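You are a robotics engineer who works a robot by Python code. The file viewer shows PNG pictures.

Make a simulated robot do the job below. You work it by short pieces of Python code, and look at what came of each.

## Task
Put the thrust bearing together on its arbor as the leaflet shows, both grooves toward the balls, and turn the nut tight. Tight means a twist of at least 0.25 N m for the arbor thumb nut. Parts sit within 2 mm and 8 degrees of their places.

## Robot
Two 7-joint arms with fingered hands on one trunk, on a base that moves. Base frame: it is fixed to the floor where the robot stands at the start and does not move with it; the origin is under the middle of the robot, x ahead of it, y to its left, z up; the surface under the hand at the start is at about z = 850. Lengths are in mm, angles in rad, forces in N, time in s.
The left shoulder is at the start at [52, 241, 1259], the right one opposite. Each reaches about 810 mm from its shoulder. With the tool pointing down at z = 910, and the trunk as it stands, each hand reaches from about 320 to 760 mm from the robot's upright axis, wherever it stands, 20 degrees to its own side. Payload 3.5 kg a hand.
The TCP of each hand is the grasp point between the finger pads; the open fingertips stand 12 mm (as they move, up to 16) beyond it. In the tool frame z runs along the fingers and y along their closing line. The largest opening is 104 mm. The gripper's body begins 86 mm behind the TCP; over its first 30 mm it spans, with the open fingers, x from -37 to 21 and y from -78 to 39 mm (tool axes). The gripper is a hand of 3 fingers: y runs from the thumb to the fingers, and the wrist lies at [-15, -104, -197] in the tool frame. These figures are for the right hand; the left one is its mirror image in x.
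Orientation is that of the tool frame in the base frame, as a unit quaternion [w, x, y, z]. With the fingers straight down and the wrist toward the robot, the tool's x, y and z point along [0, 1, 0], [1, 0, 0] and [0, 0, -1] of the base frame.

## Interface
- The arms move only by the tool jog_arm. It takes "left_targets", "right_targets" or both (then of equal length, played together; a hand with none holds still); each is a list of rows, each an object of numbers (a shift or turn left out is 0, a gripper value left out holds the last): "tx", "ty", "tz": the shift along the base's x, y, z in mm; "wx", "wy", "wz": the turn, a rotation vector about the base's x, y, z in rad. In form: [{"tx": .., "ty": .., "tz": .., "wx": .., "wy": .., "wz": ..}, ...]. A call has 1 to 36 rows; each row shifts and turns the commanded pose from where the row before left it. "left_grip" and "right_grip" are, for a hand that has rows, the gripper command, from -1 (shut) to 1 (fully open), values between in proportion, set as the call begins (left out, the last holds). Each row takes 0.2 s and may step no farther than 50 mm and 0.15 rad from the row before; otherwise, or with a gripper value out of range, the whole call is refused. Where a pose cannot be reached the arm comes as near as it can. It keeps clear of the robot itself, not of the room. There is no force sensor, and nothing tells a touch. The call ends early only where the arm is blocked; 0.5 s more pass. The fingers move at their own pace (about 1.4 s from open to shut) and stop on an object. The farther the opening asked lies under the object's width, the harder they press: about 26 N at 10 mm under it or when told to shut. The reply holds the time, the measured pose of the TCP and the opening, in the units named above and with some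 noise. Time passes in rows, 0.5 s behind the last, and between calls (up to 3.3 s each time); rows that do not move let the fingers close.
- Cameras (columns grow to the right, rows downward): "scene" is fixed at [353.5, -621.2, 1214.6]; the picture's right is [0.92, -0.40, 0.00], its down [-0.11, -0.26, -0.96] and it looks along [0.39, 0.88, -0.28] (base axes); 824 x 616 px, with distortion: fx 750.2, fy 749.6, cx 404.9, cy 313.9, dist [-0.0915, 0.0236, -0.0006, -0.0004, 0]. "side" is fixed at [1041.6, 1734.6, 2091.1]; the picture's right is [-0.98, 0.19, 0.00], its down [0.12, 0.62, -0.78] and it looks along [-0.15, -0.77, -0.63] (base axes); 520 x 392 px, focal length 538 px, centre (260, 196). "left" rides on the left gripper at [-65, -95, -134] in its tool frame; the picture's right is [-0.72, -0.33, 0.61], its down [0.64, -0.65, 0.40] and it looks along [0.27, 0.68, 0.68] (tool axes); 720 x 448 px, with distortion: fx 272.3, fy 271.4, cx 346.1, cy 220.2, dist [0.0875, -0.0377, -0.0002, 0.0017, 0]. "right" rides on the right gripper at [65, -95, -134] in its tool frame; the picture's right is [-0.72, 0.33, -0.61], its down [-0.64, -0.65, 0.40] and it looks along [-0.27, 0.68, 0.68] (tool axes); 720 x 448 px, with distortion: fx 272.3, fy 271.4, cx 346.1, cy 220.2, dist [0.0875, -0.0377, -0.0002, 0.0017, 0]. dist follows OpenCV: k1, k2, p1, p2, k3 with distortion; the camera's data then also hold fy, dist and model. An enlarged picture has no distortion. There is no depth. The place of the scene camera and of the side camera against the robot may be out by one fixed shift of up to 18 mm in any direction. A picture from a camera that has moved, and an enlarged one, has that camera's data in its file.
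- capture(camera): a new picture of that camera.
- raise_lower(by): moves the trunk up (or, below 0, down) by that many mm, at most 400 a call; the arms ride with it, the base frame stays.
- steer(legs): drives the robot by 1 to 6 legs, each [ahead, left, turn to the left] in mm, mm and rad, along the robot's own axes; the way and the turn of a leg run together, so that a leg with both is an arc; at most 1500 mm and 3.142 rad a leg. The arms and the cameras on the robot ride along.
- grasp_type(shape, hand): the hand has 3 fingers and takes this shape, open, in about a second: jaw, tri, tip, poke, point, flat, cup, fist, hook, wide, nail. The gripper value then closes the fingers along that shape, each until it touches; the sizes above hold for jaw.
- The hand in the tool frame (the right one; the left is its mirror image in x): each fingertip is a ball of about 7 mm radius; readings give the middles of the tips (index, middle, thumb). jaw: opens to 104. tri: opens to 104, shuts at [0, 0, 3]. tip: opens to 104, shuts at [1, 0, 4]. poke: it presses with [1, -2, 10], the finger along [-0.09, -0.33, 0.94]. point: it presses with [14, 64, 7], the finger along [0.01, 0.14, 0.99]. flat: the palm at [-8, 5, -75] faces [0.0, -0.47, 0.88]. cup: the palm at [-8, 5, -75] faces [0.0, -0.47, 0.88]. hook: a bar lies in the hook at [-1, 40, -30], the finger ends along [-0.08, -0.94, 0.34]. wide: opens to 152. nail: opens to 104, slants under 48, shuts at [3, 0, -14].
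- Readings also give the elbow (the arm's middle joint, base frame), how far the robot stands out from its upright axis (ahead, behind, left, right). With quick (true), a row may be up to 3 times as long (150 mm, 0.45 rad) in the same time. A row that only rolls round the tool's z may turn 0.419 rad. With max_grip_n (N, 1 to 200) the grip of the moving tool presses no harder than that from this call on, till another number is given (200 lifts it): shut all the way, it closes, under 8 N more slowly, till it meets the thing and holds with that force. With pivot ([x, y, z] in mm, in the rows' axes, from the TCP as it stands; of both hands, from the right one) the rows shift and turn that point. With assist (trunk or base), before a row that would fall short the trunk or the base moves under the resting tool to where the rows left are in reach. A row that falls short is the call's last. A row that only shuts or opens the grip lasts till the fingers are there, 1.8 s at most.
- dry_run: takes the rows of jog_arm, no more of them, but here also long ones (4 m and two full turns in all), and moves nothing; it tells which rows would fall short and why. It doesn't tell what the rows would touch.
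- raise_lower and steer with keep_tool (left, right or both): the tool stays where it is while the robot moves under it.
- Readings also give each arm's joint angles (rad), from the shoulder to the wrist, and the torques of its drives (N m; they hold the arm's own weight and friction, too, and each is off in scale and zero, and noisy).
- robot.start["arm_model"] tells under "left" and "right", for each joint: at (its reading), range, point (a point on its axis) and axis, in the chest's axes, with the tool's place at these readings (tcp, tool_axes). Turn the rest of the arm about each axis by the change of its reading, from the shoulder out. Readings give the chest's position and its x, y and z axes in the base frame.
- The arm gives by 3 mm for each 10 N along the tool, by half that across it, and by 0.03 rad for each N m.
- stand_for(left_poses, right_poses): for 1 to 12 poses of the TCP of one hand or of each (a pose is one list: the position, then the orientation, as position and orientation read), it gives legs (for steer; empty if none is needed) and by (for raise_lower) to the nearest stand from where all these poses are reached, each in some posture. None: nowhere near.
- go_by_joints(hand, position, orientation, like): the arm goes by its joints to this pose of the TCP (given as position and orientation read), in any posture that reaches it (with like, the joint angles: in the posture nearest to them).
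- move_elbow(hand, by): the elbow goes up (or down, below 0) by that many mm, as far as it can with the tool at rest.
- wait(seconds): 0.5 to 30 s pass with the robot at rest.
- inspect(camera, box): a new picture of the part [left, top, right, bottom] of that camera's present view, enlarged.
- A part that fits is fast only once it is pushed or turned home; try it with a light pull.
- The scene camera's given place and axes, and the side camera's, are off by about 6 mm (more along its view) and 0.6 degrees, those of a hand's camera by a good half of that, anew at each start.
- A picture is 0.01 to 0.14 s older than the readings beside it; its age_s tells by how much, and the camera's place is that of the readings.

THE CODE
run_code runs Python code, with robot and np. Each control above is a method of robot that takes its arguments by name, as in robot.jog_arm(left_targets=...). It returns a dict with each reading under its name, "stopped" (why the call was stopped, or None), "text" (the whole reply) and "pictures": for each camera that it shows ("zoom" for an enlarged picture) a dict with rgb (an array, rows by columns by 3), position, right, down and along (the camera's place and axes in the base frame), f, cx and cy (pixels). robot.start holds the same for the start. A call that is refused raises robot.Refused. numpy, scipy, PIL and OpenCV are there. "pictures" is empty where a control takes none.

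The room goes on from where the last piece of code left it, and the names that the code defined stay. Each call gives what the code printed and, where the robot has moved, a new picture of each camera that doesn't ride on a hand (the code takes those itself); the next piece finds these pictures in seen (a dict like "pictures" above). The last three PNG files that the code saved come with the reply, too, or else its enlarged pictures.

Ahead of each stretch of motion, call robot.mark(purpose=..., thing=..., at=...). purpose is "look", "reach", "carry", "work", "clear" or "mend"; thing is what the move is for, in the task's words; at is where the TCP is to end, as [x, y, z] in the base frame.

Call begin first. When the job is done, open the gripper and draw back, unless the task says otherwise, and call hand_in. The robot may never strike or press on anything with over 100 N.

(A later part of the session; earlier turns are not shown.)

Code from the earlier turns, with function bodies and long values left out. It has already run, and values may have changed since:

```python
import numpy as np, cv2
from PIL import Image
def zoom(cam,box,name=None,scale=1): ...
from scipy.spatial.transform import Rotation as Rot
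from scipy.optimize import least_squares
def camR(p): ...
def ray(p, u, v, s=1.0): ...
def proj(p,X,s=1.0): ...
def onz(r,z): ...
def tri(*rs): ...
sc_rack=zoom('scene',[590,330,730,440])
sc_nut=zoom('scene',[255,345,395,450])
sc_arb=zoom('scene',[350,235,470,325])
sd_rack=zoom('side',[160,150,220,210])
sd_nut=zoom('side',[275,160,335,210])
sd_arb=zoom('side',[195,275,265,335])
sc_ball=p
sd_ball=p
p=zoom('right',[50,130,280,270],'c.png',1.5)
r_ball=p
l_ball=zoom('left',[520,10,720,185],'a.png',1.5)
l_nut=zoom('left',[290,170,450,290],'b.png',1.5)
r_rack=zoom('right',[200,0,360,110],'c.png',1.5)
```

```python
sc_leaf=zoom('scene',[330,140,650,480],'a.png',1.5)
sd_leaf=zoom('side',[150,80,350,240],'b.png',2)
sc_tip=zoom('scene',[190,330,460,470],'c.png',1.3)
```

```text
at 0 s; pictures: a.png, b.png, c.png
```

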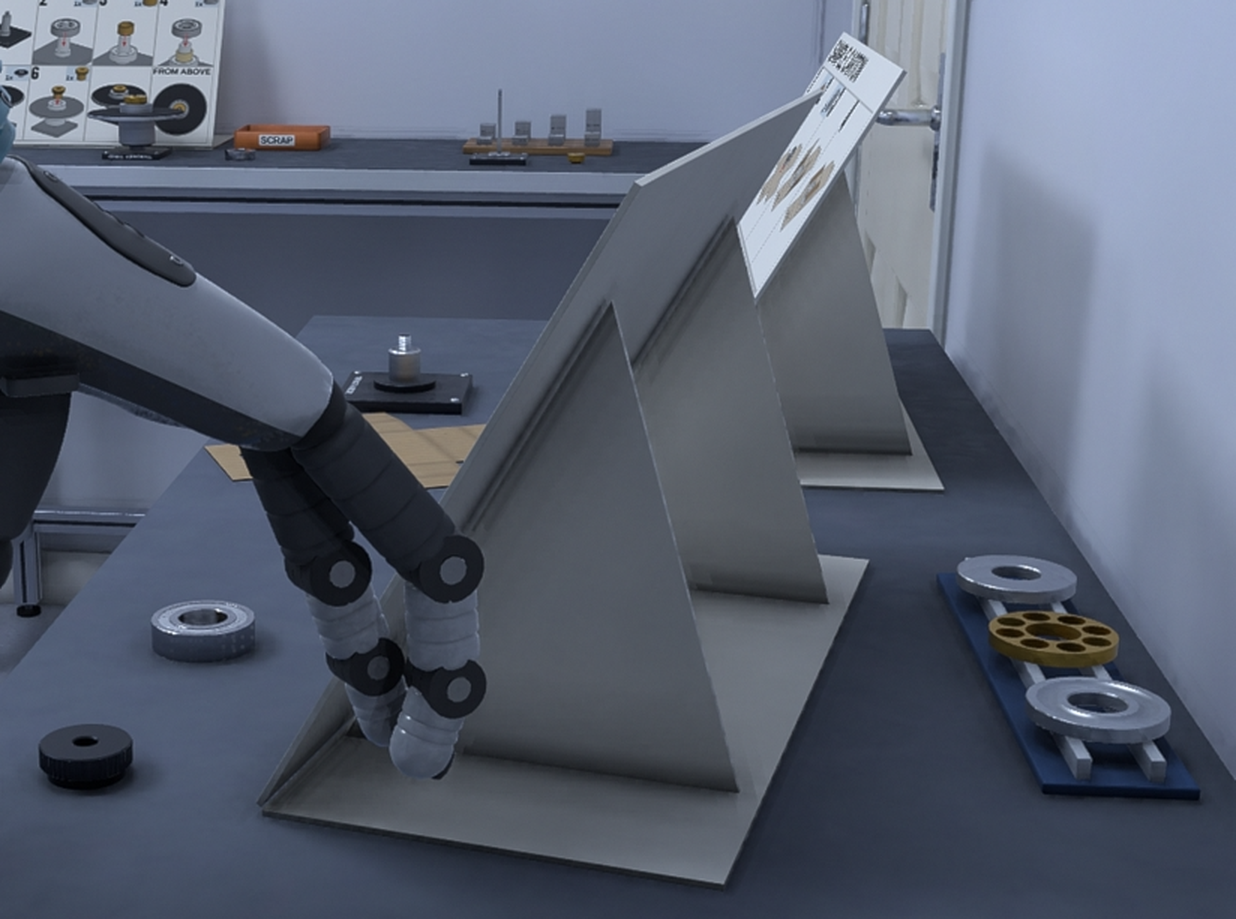

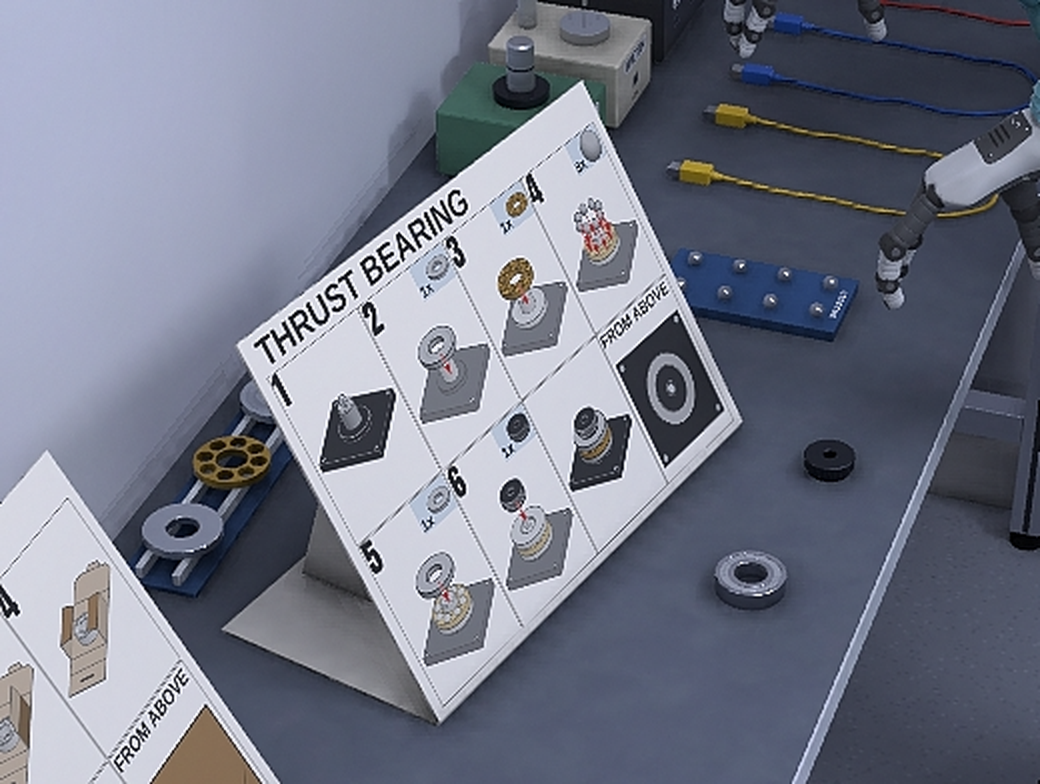

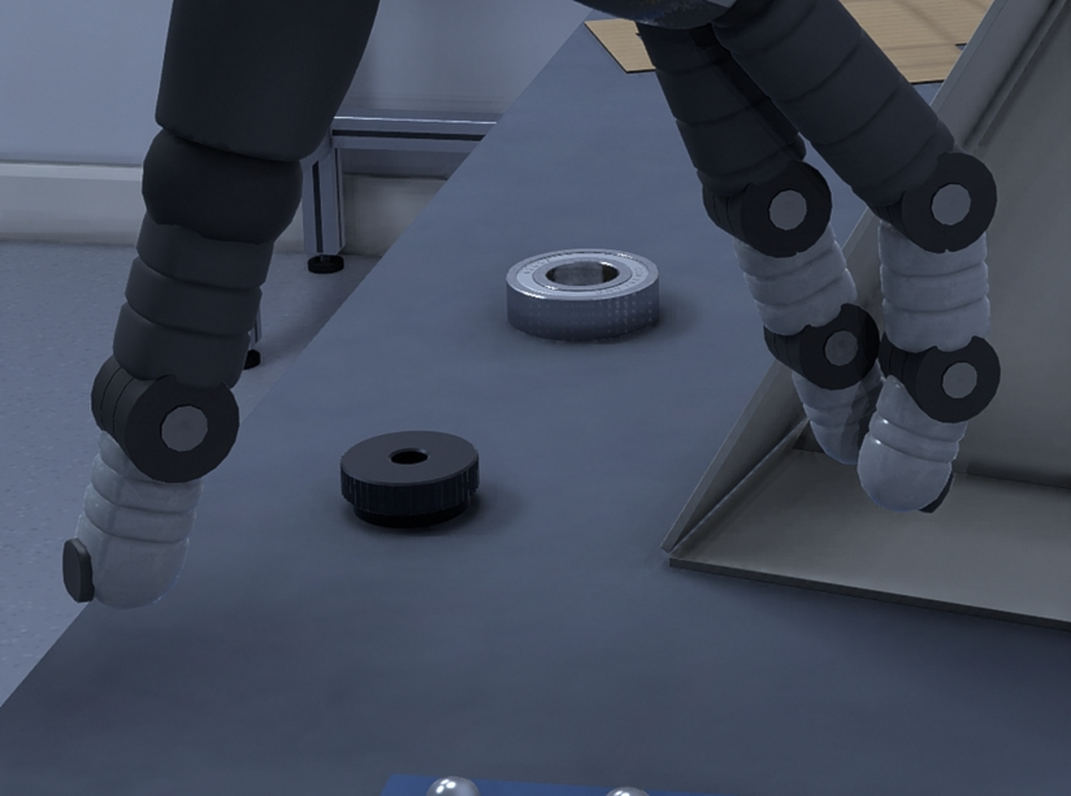

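```python
obs=[]
def add(name,cam,p,u,v,s): obs.append((name,cam,ray(p,u,v,s)))
nm=['A1','A2','A3','A4','B1','B2','B3','B4','TA1','TA4','TB1','TB4','TA1b','TB1b']
for cam,p,s,L in [('scene',sc_ball,1.3,[(254,268),(458,282),(664,295),(874,308),(192,391),(409,406),(630,421),(854,436),(183,234),(985,283),(53,470),(960,535),None,(56,519)]),
 ('side',sd_ball,2,[(728,457),(544,422),(361,388),None,(783,349),(601,315),(421,282),(242,250),(797,545),None,(896,338),(183,209),(793,583),None]),
 ('right',r_ball,1.5,[(239,237),(478,214),(672,196),(833,181),(321,440),(554,395),(744,359),(903,329),(66,172),(867,123),(218,575),(992,392),None,(221,591)]),
 ('left',l_ball,1.5,[(418,524),(373,412),(333,314),(297,227),(667,453),(598,335),(539,232),(488,142),(342,625),(210,237),(833,498),(555,75),(345,641),None])]:
    for n,q in zip(nm,L):
        if q: add(n,cam,p,*q,s)
add('nut','scene',sc_nut,289,531,1.3);add('nut','side',sd_nut,649,197,2);add('nut','left',l_nut,733,406,1.5)
add('brg','scene',sc_nut,621,181,1.3);add('brg','side',sd_nut,396,577,2)
add('Lbr','scene',sc_leaf,259,803,1.5);add('Lbr','side',sd_leaf,742,421,2);add('Lbr','left',l_nut,871,88,1.5)
add('Ltr','scene',sc_leaf,637,182,1.5);add('Ltr','side',sd_leaf,583,81,2)
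add('Ltl','scene',sc_leaf,822,90,1.5);add('Ltl','side',sd_leaf,238,347,2)
add('Lbn','scene',sc_leaf,724,884,1.5);add('Lbn','right',r_rack,344,618,1.5)
add('Lbf','scene',sc_leaf,869,559,1.5);add('Lbf','side',sd_leaf,224,629,2)
add('L2tr','scene',sc_leaf,906,71,1.5);add('L2tr','side',sd_leaf,47,451,2)
add('W1','scene',sc_rack,591,502,1.3);add('W1','right',r_rack,643,215,1.5)
add('R1','scene',sc_rack,445,718,1.3);add('R1','right',r_rack,604,372,1.5)
add('R2','scene',sc_rack,863,733,1.3);add('R2','right',r_rack,757,400,1.5)
add('W2','scene',sc_rack,375,159,1.3);add('W2','side',sd_rack,404,492,2)
add('C','scene',sc_rack,473,315,1.3);add('C','side',sd_rack,536,308,2)
add('R3','scene',sc_rack,165,160,1.3);add('R3','side',sd_rack,441,667,2)
add('arb','scene',sc_arb,549,257,1.3);add('arb','side',sd_arb,519,315,2)
for n,a,b in [('s1',(714,465),(424,242)),('s2',(748,382),(273,524)),('s3',(393,373),(634,628)),('pb',(774,420),(244,568))]:
    add(n,'scene',sc_arb,*a,1.3);add(n,'side',sd_arb,*b,2)
add('th','scene',sc_tip,134,556,1.3);add('mi','scene',sc_tip,903,464,1.3)
known={'th':np.array([459.6-59.6,-222.9,1022.5-2.5]),'mi':np.array([459.6+59.5,-222.9-10.8,1022.5-3.8])}
cams=['scene','side','left','right']
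names=sorted({o[0] for o in obs}-set(known))
X0=np.array([tri(*[o[2] for o in obs if o[0]==n])[0] for n in names])
def res(x):
    C=x[:24].reshape(4,6);P=dict(zip(names,x[24:].reshape(-1,3)));P.update(known);out=[]
    for n,c,(o,d) in obs:
        k=C[cams.index(c)];o2=o+k[:3];d2=Rot.from_rotvec(k[3:]).apply(d)
        e=P[n]-o2;e=e-d2*(e@d2)
        sg=1.5 if n in known else (0.8 if n[0]=='L' else 0.3)
        out+=list(e/sg)
    for i,(sp,sa) in enumerate([(10,.008),(10,.008),(2.5,.005),(2.5,.005)]):
        out+=list(C[i,:3]/sp)+list(C[i,3:]/sa)
    out+=[(P['pb'][2]-P['TA1b'][2])/.5,(P['TB1b'][2]-P['TA1b'][2])/.5,(P['Lbn'][2]-P['Lbf'][2])/1,(P['W1'][2]-P['W2'][2])/.3,(P['A1'][2]-P['B4'][2])/.2]
    return np.array(out)
S=least_squares(res,np.r_[np.zeros(24),X0.ravel()],x_scale=np.r_[np.tile([1,1,1,.001,.001,.001],4),np.ones(X0.size)])
CC=dict(zip(cams,S.x[:24].reshape(4,6)));P=dict(zip(names,S.x[24:].reshape(-1,3)))
print(S.cost,np.abs(S.fun).max())
for c in cams: print(c,CC[c][:3],np.degrees(CC[c][3:]))
for n in names: print(n,P[n])
```

```text
26.272696526663378 1.9259890421320902
scene [-12.73  -2.11 -11.32] [ 0.88 -0.19  0.14]
side [ 9.87 -0.95 -4.68] [ 0.12 -0.34 -0.37]
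left [-4.1  -0.45 -1.72] [ 0.11 -0.04 -0.04]
right [0.38 0.02 0.47] [ 0.26 -0.38  0.18]
A1 [495.21 -41.87 864.85]
A2 [529.57 -62.41 864.85]
A3 [563.92 -82.85 864.8 ]
A4 [ 598.32 -103.23  864.76]
B1 [472.67 -79.77 864.77]
B2 [ 507.05 -100.08  864.79]
B3 [ 541.46 -120.52  864.8 ]
B4 [ 575.93 -141.05  864.82]
C [995.18  77.61 872.35]
L2tr [1118.59  375.53 1113.94]
Lbf [1020.77  255.46  852.91]
Lbn [729.77 -47.   852.82]
Lbr [591.97  86.27 855.35]
Ltl [ 991.42  283.38 1113.48]
Ltr [ 699.38  -18.83 1114.71]
R1 [898.89 -27.05 853.84]
R2 [954.13 -58.57 854.86]
R3 [1036.17  213.96  854.84]
TA1 [488.11 -14.37 859.72]
TA1b [488.23 -14.5  850.37]
TA4 [625.58 -96.1  859.33]
TB1 [445.55 -86.36 859.69]
TB1b [445.65 -86.65 850.23]
TB4 [ 582.75 -168.06  859.39]
W1 [951.07  -0.14 872.08]
W2 [1039.84  156.09  872.11]
arb [946.61 731.97 898.25]
brg [635.19 284.15 864.92]
nut [539.03 154.75 865.01]
pb [1012.23  749.46  850.17]
s1 [961.2  674.79 860.48]
s2 [1004.65  747.33  860.52]
s3 [932.24 790.43 860.58]
at 0 s; pictures: none, as the robot has not moved
```

```python
def cray(cam,p,u,v,s=1.0):
    o,d=ray(p,u,v,s);k=CC[cam];return o+k[:3],Rot.from_rotvec(k[3:]).apply(d)
def cproj(cam,p,X,s=1.0):
    k=CC[cam];X=np.atleast_2d(X)
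    return proj(p,Rot.from_rotvec(k[3:]).inv().apply(X-p['position']-k[:3])+p['position'],s)
sc0=robot.start['pictures']['scene'];sd0=robot.start['pictures']['side']
f1=onz(cray('scene',sc_leaf,0,689,1.5),850);f2=onz(cray('scene',sc_leaf,313,316,1.5),850);f3=onz(cray('scene',sc0,77,615),850)
b1=onz(cray('scene',sc_leaf,930,330,1.5),850);b2=onz(cray('scene',sc_leaf,1236,780,1.5),850)
U=(f2-f3);U/=np.linalg.norm(U);N=np.array([U[1],-U[0],0]);print(U,N,np.degrees(np.arctan2(N[1],N[0])))
def nu(X): X=np.array(X,float);return np.array([X@N,X@U,X[2]])
def xyz(n,u,z): return n*N+u*U+np.array([0,0,z])
for q in (f1,f2,f3,b1,b2): print(q,nu(q))
for n in names: print(n,nu(P[n]))
p=zoom('side',[290,0,520,300],'a.png',2.5)
p=zoom('scene',[0,150,400,450],'b.png',1.2)
p=zoom('side',[220,20,380,150],'c.png',2)
```

```text
[0.51 0.86 0.  ] [ 0.86 -0.51  0.  ] -30.762499991276744
[527.4  267.47 850.  ] [316.39 499.59 850.  ]
[1005.13 1070.76  850.  ] [ 316.03 1434.21  850.  ]
[ 301.76 -110.9   850.  ] [316.03  59.05 850.  ]
[1480.22  782.66  850.  ] [ 871.64 1429.64  850.  ]
[983.3  -49.89 850.  ] [870.46 460.07 850.  ]
A1 [446.95 217.32 864.85]
A2 [486.98 217.23 864.85]
A3 [526.95 217.24 864.8 ]
A4 [566.94 217.33 864.76]
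B1 [446.96 173.22 864.77]
B2 [486.9  173.35 864.79]
B3 [526.92 173.38 864.8 ]
B4 [567.04 173.37 864.82]
C [815.46 575.7  872.35]
L2tr [ 769.12  894.82 1113.94]
Lbf [746.48 741.62 852.91]
Lbn [651.12 332.87 852.82]
Lbr [464.55 376.91 855.35]
Ltl [ 706.98  750.6  1113.48]
Ltr [ 610.6   341.54 1114.71]
R1 [786.24 436.52 853.84]
R2 [849.83 437.69 854.86]
R3 [780.94 713.84 854.84]
TA1 [426.78 237.31 859.72]
TA1b [426.95 237.26 850.37]
TA4 [586.71 237.39 859.33]
TB1 [427.03 153.68 859.69]
TB1b [427.27 153.48 850.23]
TB4 [586.71 153.65 859.39]
W1 [817.32 486.33 872.08]
W2 [813.69 665.99 872.11]
arb [ 439.03 1113.15  898.25]
brg [400.47 569.06 864.92]
nut [384.03 408.68 865.01]
pb [ 486.47 1161.74  850.17]
s1 [ 480.81 1071.48  860.48]
s2 [ 481.04 1156.03  860.52]
s3 [ 396.78 1156.04  860.58]
at 0 s; pictures: a.png, b.png, c.png
```

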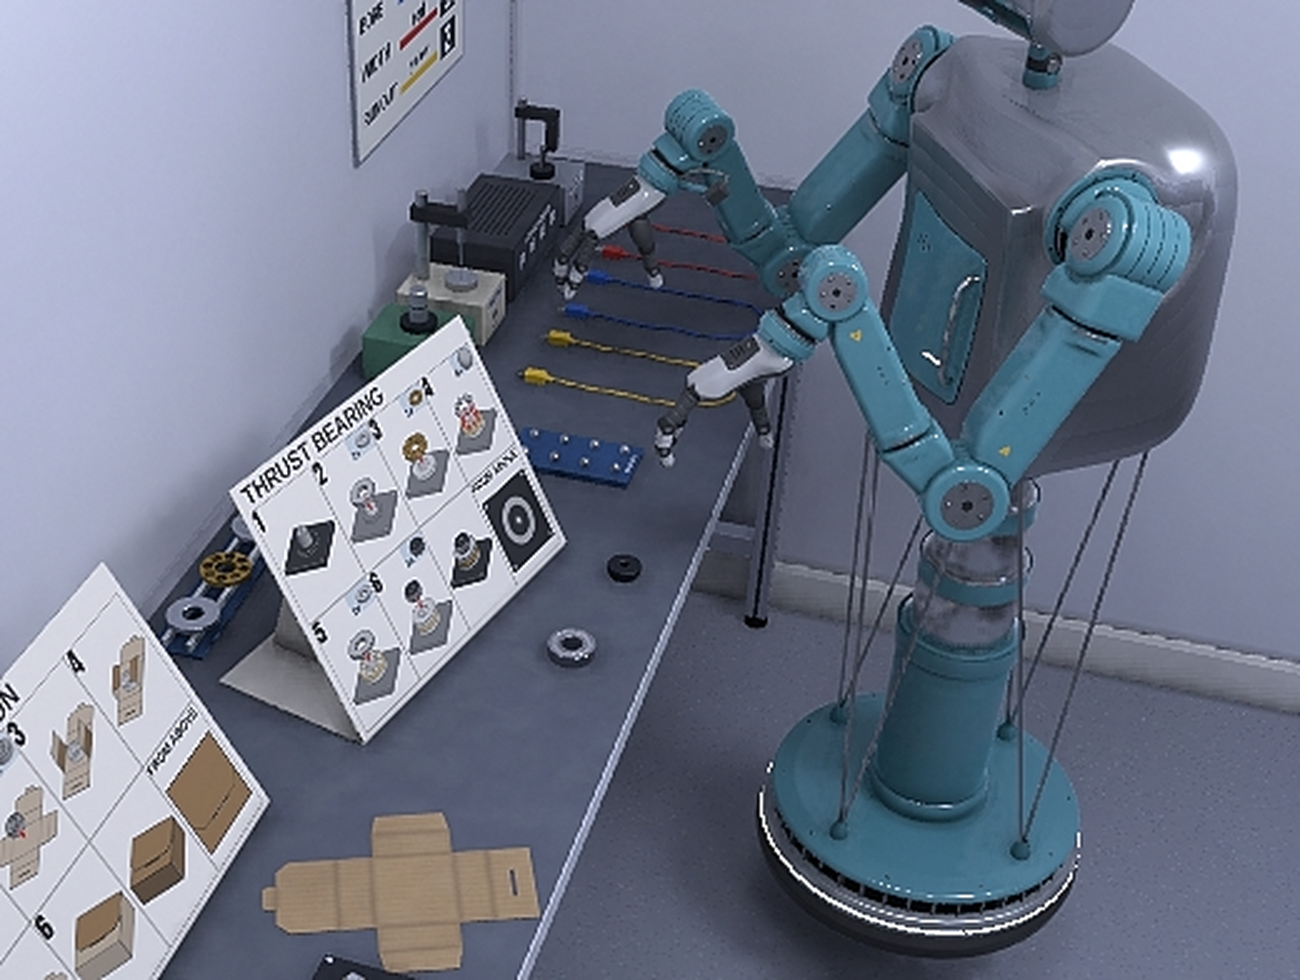

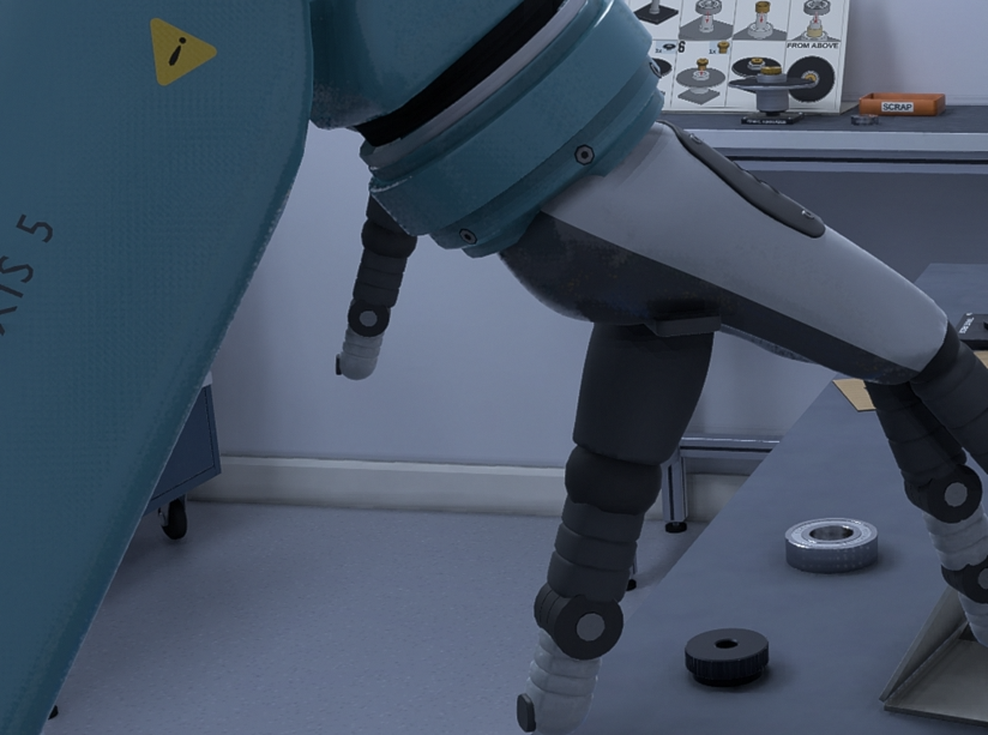

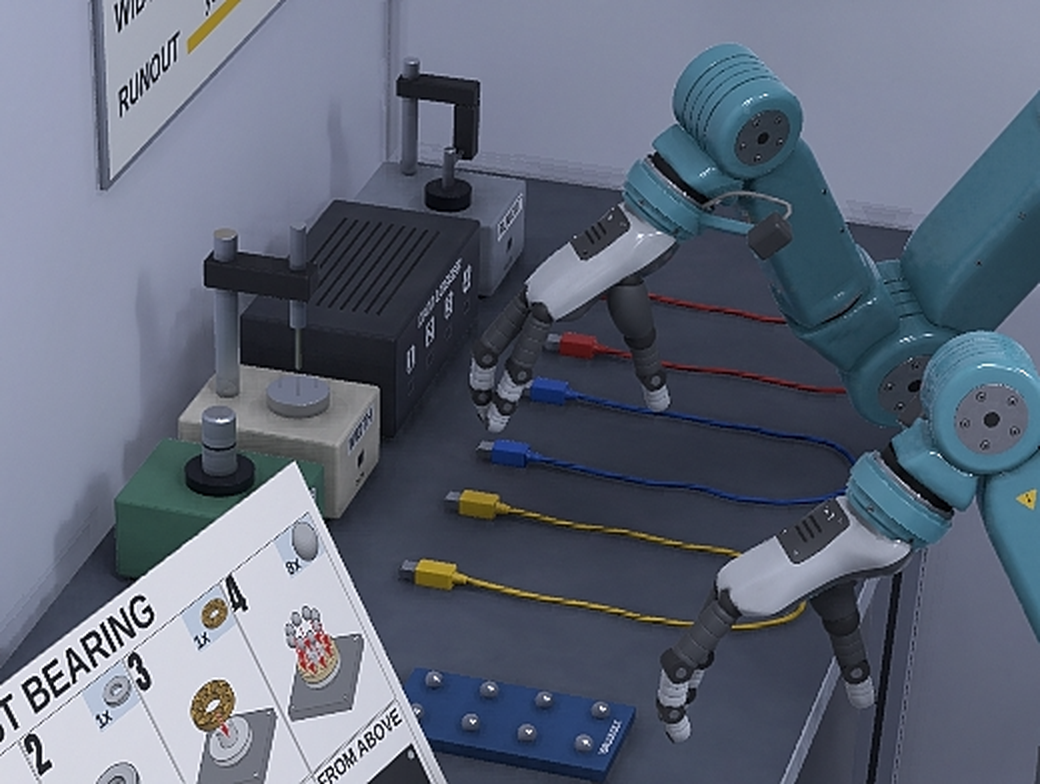

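```python
def width(cam,p,a,b,s,X):
    o,d1=cray(cam,p,*a,s);o,d2=cray(cam,p,*b,s)
    return np.linalg.norm(X-o)*np.linalg.norm(d1-d2)
def zat(cam,p,uv,s,X,rad=0):
    o,d=cray(cam,p,*uv,s);h=np.linalg.norm((X-o)[:2])-rad
    return o[2]+d[2]/np.linalg.norm(d[:2])*h
def circ(cam,p,X,r,s=1.0,n=90):
    t=np.linspace(0,2*np.pi,n);return cproj(cam,p,np.array(X)+r*np.stack([np.cos(t),np.sin(t),0*t],1),s)
def draw(p,s,curves,name,pts=[],crop=None):
    im=np.array(Image.fromarray(p['rgb']).resize((int(p['rgb'].shape[1]*s),int(p['rgb'].shape[0]*s)),Image.LANCZOS))
    for c in curves:
        for q in c: cv2.circle(im,(int(round(q[0]*16)),int(round(q[1]*16))),12,(255,0,0),-1,cv2.LINE_AA,4)
    for q in pts: cv2.drawMarker(im,(int(round(q[0])),int(round(q[1]))),(0,255,0),cv2.MARKER_CROSS,12,1)
    if crop: im=im[crop[1]:crop[3],crop[0]:crop[2]]
    Image.fromarray(im).save(name)
def fitr(cam,p,X,s,x0,x1):
    c=circ(cam,p,X,10,s,360);return 10*(x1-x0)/np.ptp(c[:,0])
print('W1 R',fitr('scene',sc_rack,P['W1'],1.3,400,786),fitr('scene',sc_rack,P['W1'],1.3,509,673))
print('W2 R',fitr('scene',sc_rack,P['W2'],1.3,216,536),fitr('scene',sc_rack,P['W2'],1.3,308,441))
print('C R',fitr('scene',sc_rack,P['C'],1.3,301,648),fitr('scene',sc_rack,P['C'],1.3,399,548),fitr('scene',sc_rack,P['C'],1.3,481,560))
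print('nut R',fitr('scene',sc_nut,P['nut'],1.3,157,425),fitr('scene',sc_nut,P['nut'],1.3,254,326),fitr('scene',sc_nut,P['nut'],1.3,182,408))
print('arb R',fitr('scene',sc_arb,P['arb'],1.3,528,572),fitr('scene',sc_arb,P['arb'],1.3,496,603),fitr('scene',sc_arb,P['arb'],1.3,445,655))
print('arb z',[zat('scene',sc_arb,(549,v),1.3,P['arb'],r) for v,r in [(257,0),(306,11),(313,12.5),(405,12.5),(421,24.5),(444,24.5)]])
print('W1 z',[zat('scene',sc_rack,(610,v),1.3,P['W1'],31) for v in (573,611)],'C z',[zat('scene',sc_rack,(490,v),1.3,P['C'],30.5) for v in (375,410)])
print('nut z',[zat('scene',sc_nut,(289,v),1.3,P['nut'],r) for v,r in [(586,18),(643,18),(668,15)]])
# wall: foot of the wall in the side view, poster corner
for uv in [(28,345),(100,268),(0,375)]: print(nu(onz(cray('side',sd0,*uv),850)))
p=zoom('scene',[560,200,824,560],'a.png',1.5); scw=p
p=zoom('side',[0,180,200,392],'b.png',2); sdw=p
p=zoom('scene',[600,480,824,616],'c.png',1); scg=p
```

```text
W1 R 30.044411643594206 12.764983185361269
W2 R 30.162035917935675 12.536096178392015
C R 29.84551247441523 12.815508238293571 6.794799669967732
nut R 20.081970674533792 5.395156300621019 16.9347961658382
arb R 5.0170939960321315 12.200660399441773 23.94522134469881
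arb z [np.float64(898.2288934866696), np.float64(889.1676848696154), np.float64(887.8680159221027), np.float64(866.4975619196939), np.float64(865.5403438933797), np.float64(860.2092049187447)]
W1 z [np.float64(872.3047023653672), np.float64(865.8727062368423)] C z [np.float64(872.0691550757051), np.float64(865.592754854532)]
nut z [np.float64(863.7576730427154), np.float64(854.6169748883785), np.float64(849.2436024428964)]
[ 915.59 1407.35  850.  ]
[ 888.21 1094.5   850.  ]
[ 924.28 1508.07  850.  ]
at 0 s; pictures: a.png, b.png, c.png
```

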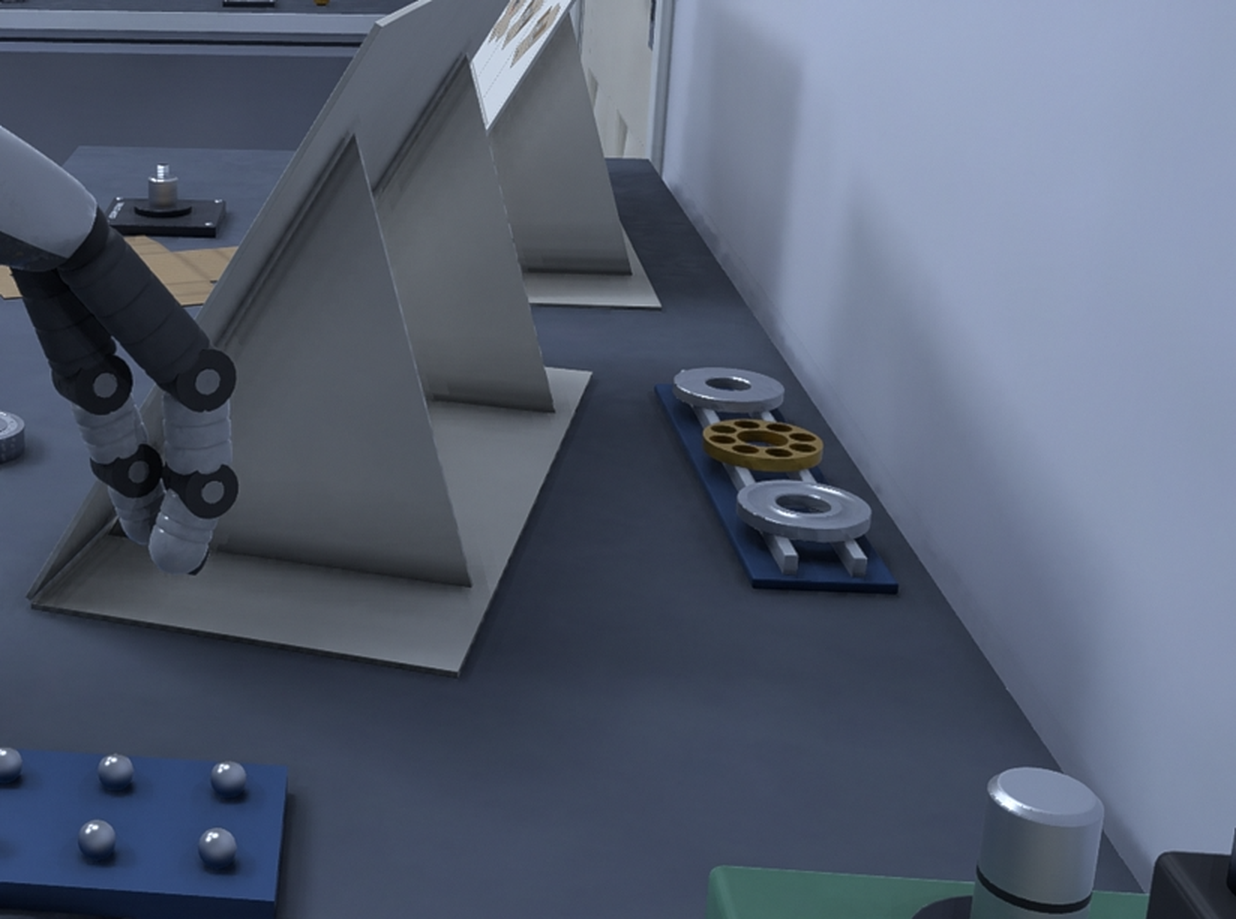

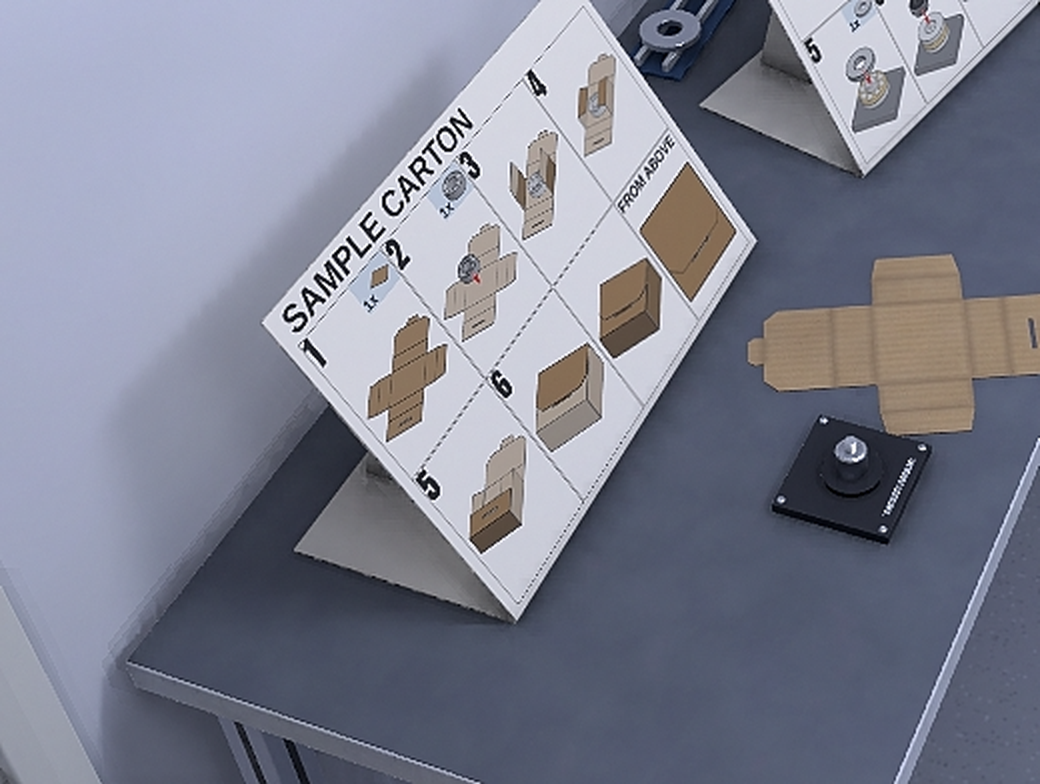

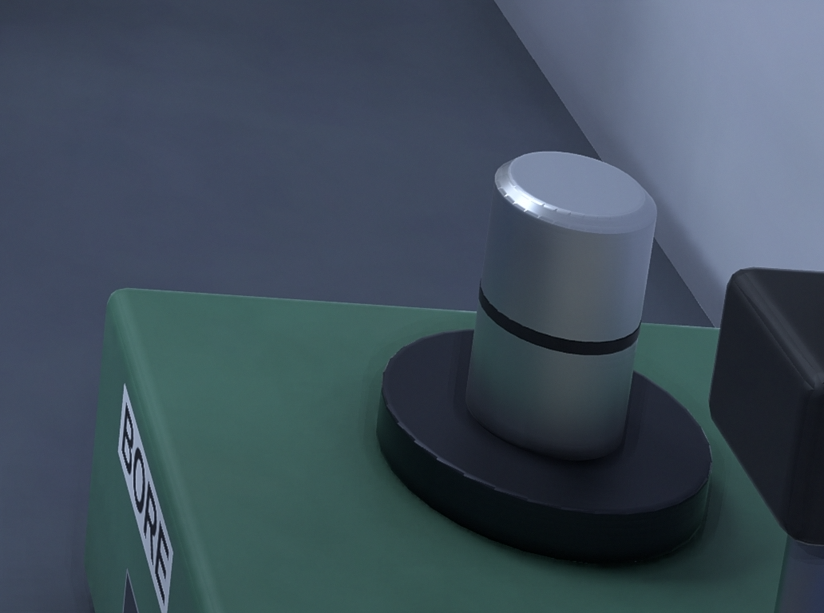

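```python
def vline(r1,r2):
    A=np.array([r1[1][:2],-r2[1][:2]]).T;t=np.linalg.solve(A,(r2[0]-r1[0])[:2]);return nu(r1[0]+t[0]*r1[1])
print('door frame',vline(cray('scene',scw,664,100,1.5),cray('side',sdw,50,668,2)), vline(cray('scene',scw,668,100,1.5),cray('side',sdw,60,668,2)))
print('L2',[nu(onz(cray('side',sdw,*q,2),852)) for q in [(757,240),(516,622),(863,175)]],nu(onz(cray('side',sdw,262,323,2),1114)))
print('green',nu(onz(cray('scene',scg,112,290,1),910)))
AM=robot.start['arm_model']
def fk(hand,q):
    m=AM[hand];Rm=np.eye(3);t=np.zeros(3);pts=[];ax=[]
    for i in range(7):
        a=np.array(m['axis'][i]);a=a/np.linalg.norm(a);p=np.array(m['point'][i])
        pts.append(Rm@p+t);ax.append(Rm@a)
        Ri=Rot.from_rotvec(a*(q[i]-m['at'][i])).as_matrix()
        t=Rm@(p-Ri@p)+t;Rm=Rm@Ri
    return Rm@np.array(m['tcp'])+t,Rm@np.array(m['tool_axes']).T,np.array(pts),np.array(ax)
def chest(r): return np.array(r['chest position']),np.array(r['chest axes']).T
c0,Rc0=chest(robot.start)
for h in ('left','right'):
    p,Rt,pts,ax=fk(h,robot.start[h+'_joint angles'])
    print(c0+Rc0@p,robot.start[h+'_position'],c0+Rc0@pts[3],robot.start[h+'_elbow'],Rt.T@(pts[5]-p))
    p,Rt,pts,ax=fk(h,np.zeros(7));print(pts,ax,p,Rt)
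def Rdown(yaw,pitch=0,roll=0):
    # yaw: heading of tool y (thumb->fingers); pitch>0: wrist rises
    R0=np.array([[0,1,0],[1,0,0],[0,0,-1.]]).T
    return Rot.from_euler('ZYX',[yaw,pitch,roll]).as_matrix()@R0
def quat(Rm):
    q=Rot.from_matrix(Rm).as_quat();return [q[3],q[0],q[1],q[2]]
def Rq(q): return Rot.from_quat([q[1],q[2],q[3],q[0]]).as_matrix()
def pose(X,Rm): return [float(v) for v in list(X)+quat(Rm)]
for yaw in (0,30,50):
    r=robot.stand_for(right_poses=[pose(P['W2'],Rdown(np.radians(yaw)))]);print(r['text'])
r=robot.stand_for(right_poses=[pose(P['W1'],Rdown(0.3))]);print(r['text'])
```

```text
door frame [ 889.76 1480.15  899.31] [ 892.33 1472.05  900.71]
L2 [array([620.01, 892.69, 852.  ]), array([ 622.75, 1316.48,  852.  ]), array([562.95, 782.32, 852.  ])] [ 772.23 1315.36 1114.  ]
green [710.94 108.81 910.  ]
[ 444.44  160.87 1019.45] [443.9, 162.0, 1019.5] [195.53 260.71 992.43] [197.0, 261.3, 994.6] [  15.1  -104.38 -197.22]
[[  20.    173.5     0.  ]
 [  20.    240.5     0.  ]
 [  19.97  240.56  -90.51]
 [  48.71  240.56 -301.65]
 [  19.97  240.51 -390.83]
 [  19.99  240.54 -580.13]
 [  19.94  240.52 -635.15]] [[ 0. -1.  0.]
 [ 1.  0.  0.]
 [-0. -0.  1.]
 [-0. -1. -0.]
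 [ 0.  0.  1.]
 [-0. -1.  0.]
 [-0. -0.  1.]] [ -15.32  225.42 -800.46] [[ 0.   0.8 -0.6]
 [ 1.   0.   0. ]
 [ 0.  -0.6 -0.8]]
[ 461.12 -224.14 1022.35] [459.6, -222.9, 1022.5] [ 196.55 -308.83 1000.77] [196.7, -307.6, 1000.5] [ -15.07 -104.41 -197.21]
[[  20.   -173.5     0.  ]
 [  20.   -240.5     0.  ]
 [  20.   -240.55  -90.49]
 [  48.71 -240.49 -301.63]
 [  19.99 -240.48 -390.77]
 [  19.92 -240.56 -580.06]
 [  19.93 -240.58 -635.  ]] [[ 0. -1.  0.]
 [-1.  0. -0.]
 [-0. -0. -1.]
 [ 0. -1.  0.]
 [-0. -0. -1.]
 [ 0. -1.  0.]
 [-0. -0. -1.]] [ -15.41 -225.51 -800.4 ] [[-0.   0.8 -0.6]
 [ 1.   0.  -0. ]
 [-0.  -0.6 -0.8]]
legs: [[300.0, 225.0, 0.0], [0.0, 0.0, 0.524]]
by: -100.0
legs: [[375.0, 300.0, 0.0], [0.0, 0.0, 0.262]]
by: -100.0
legs: [[375.0, 300.0, 0.0], [0.0, 0.0, 0.524]]
by: -100.0
legs: [[375.0, 225.0, 0.0]]
by: 0.0
at 0 s; pictures: scene, side
```

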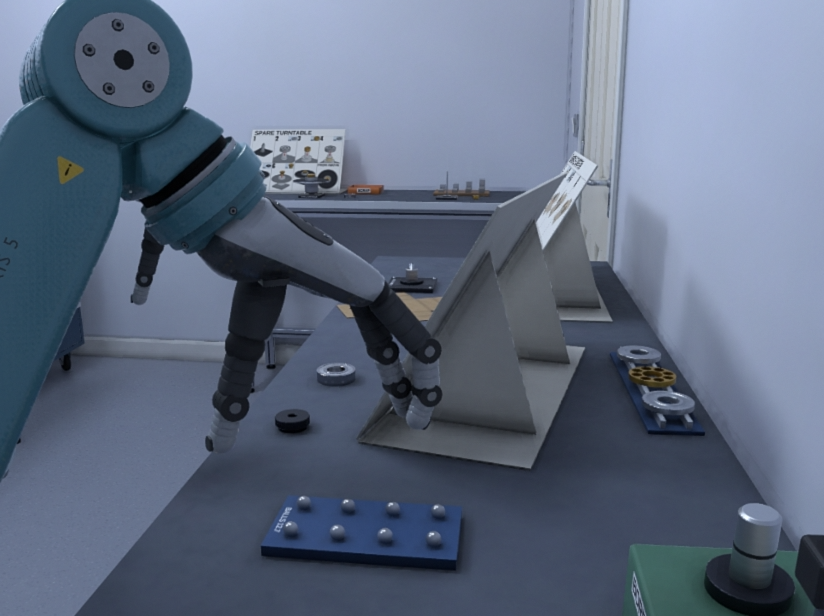

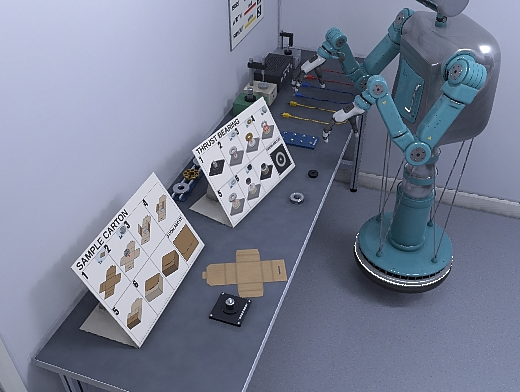

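```python
pb=zoom('side',[370,20,510,300],'a.png',3)
def ony(r,y): o,d=r;return o+d*(y-o[1])/d[1]
def box(lo,hi):
    out=[]
    for i in range(3):
        j,k=[a for a in range(3) if a!=i]
        for a in (lo[j],hi[j]):
            for b in (lo[k],hi[k]):
                for t in np.linspace(lo[i],hi[i],40):
                    v=np.zeros(3);v[i]=t;v[j]=a;v[k]=b;out.append(v)
    return np.array(out)
B=box([-170,-170,-330],[110,170,60])@Rc0.T+c0
cur=[cproj('side',pb,B,3)]+[circ('side',pb,[0,0,z],r,3) for z,r in [(0,240),(250,240),(850,150)]]
draw(pb,3,cur,'b.png',cproj('side',pb,[c0+Rc0@np.array([20,240.5,0]),robot.start['left_elbow'],robot.start['right_elbow'],c0+Rc0@np.array([310.7,177.2,-16.3])],3))
```

```text
at 0 s; pictures: a.png, b.png
```

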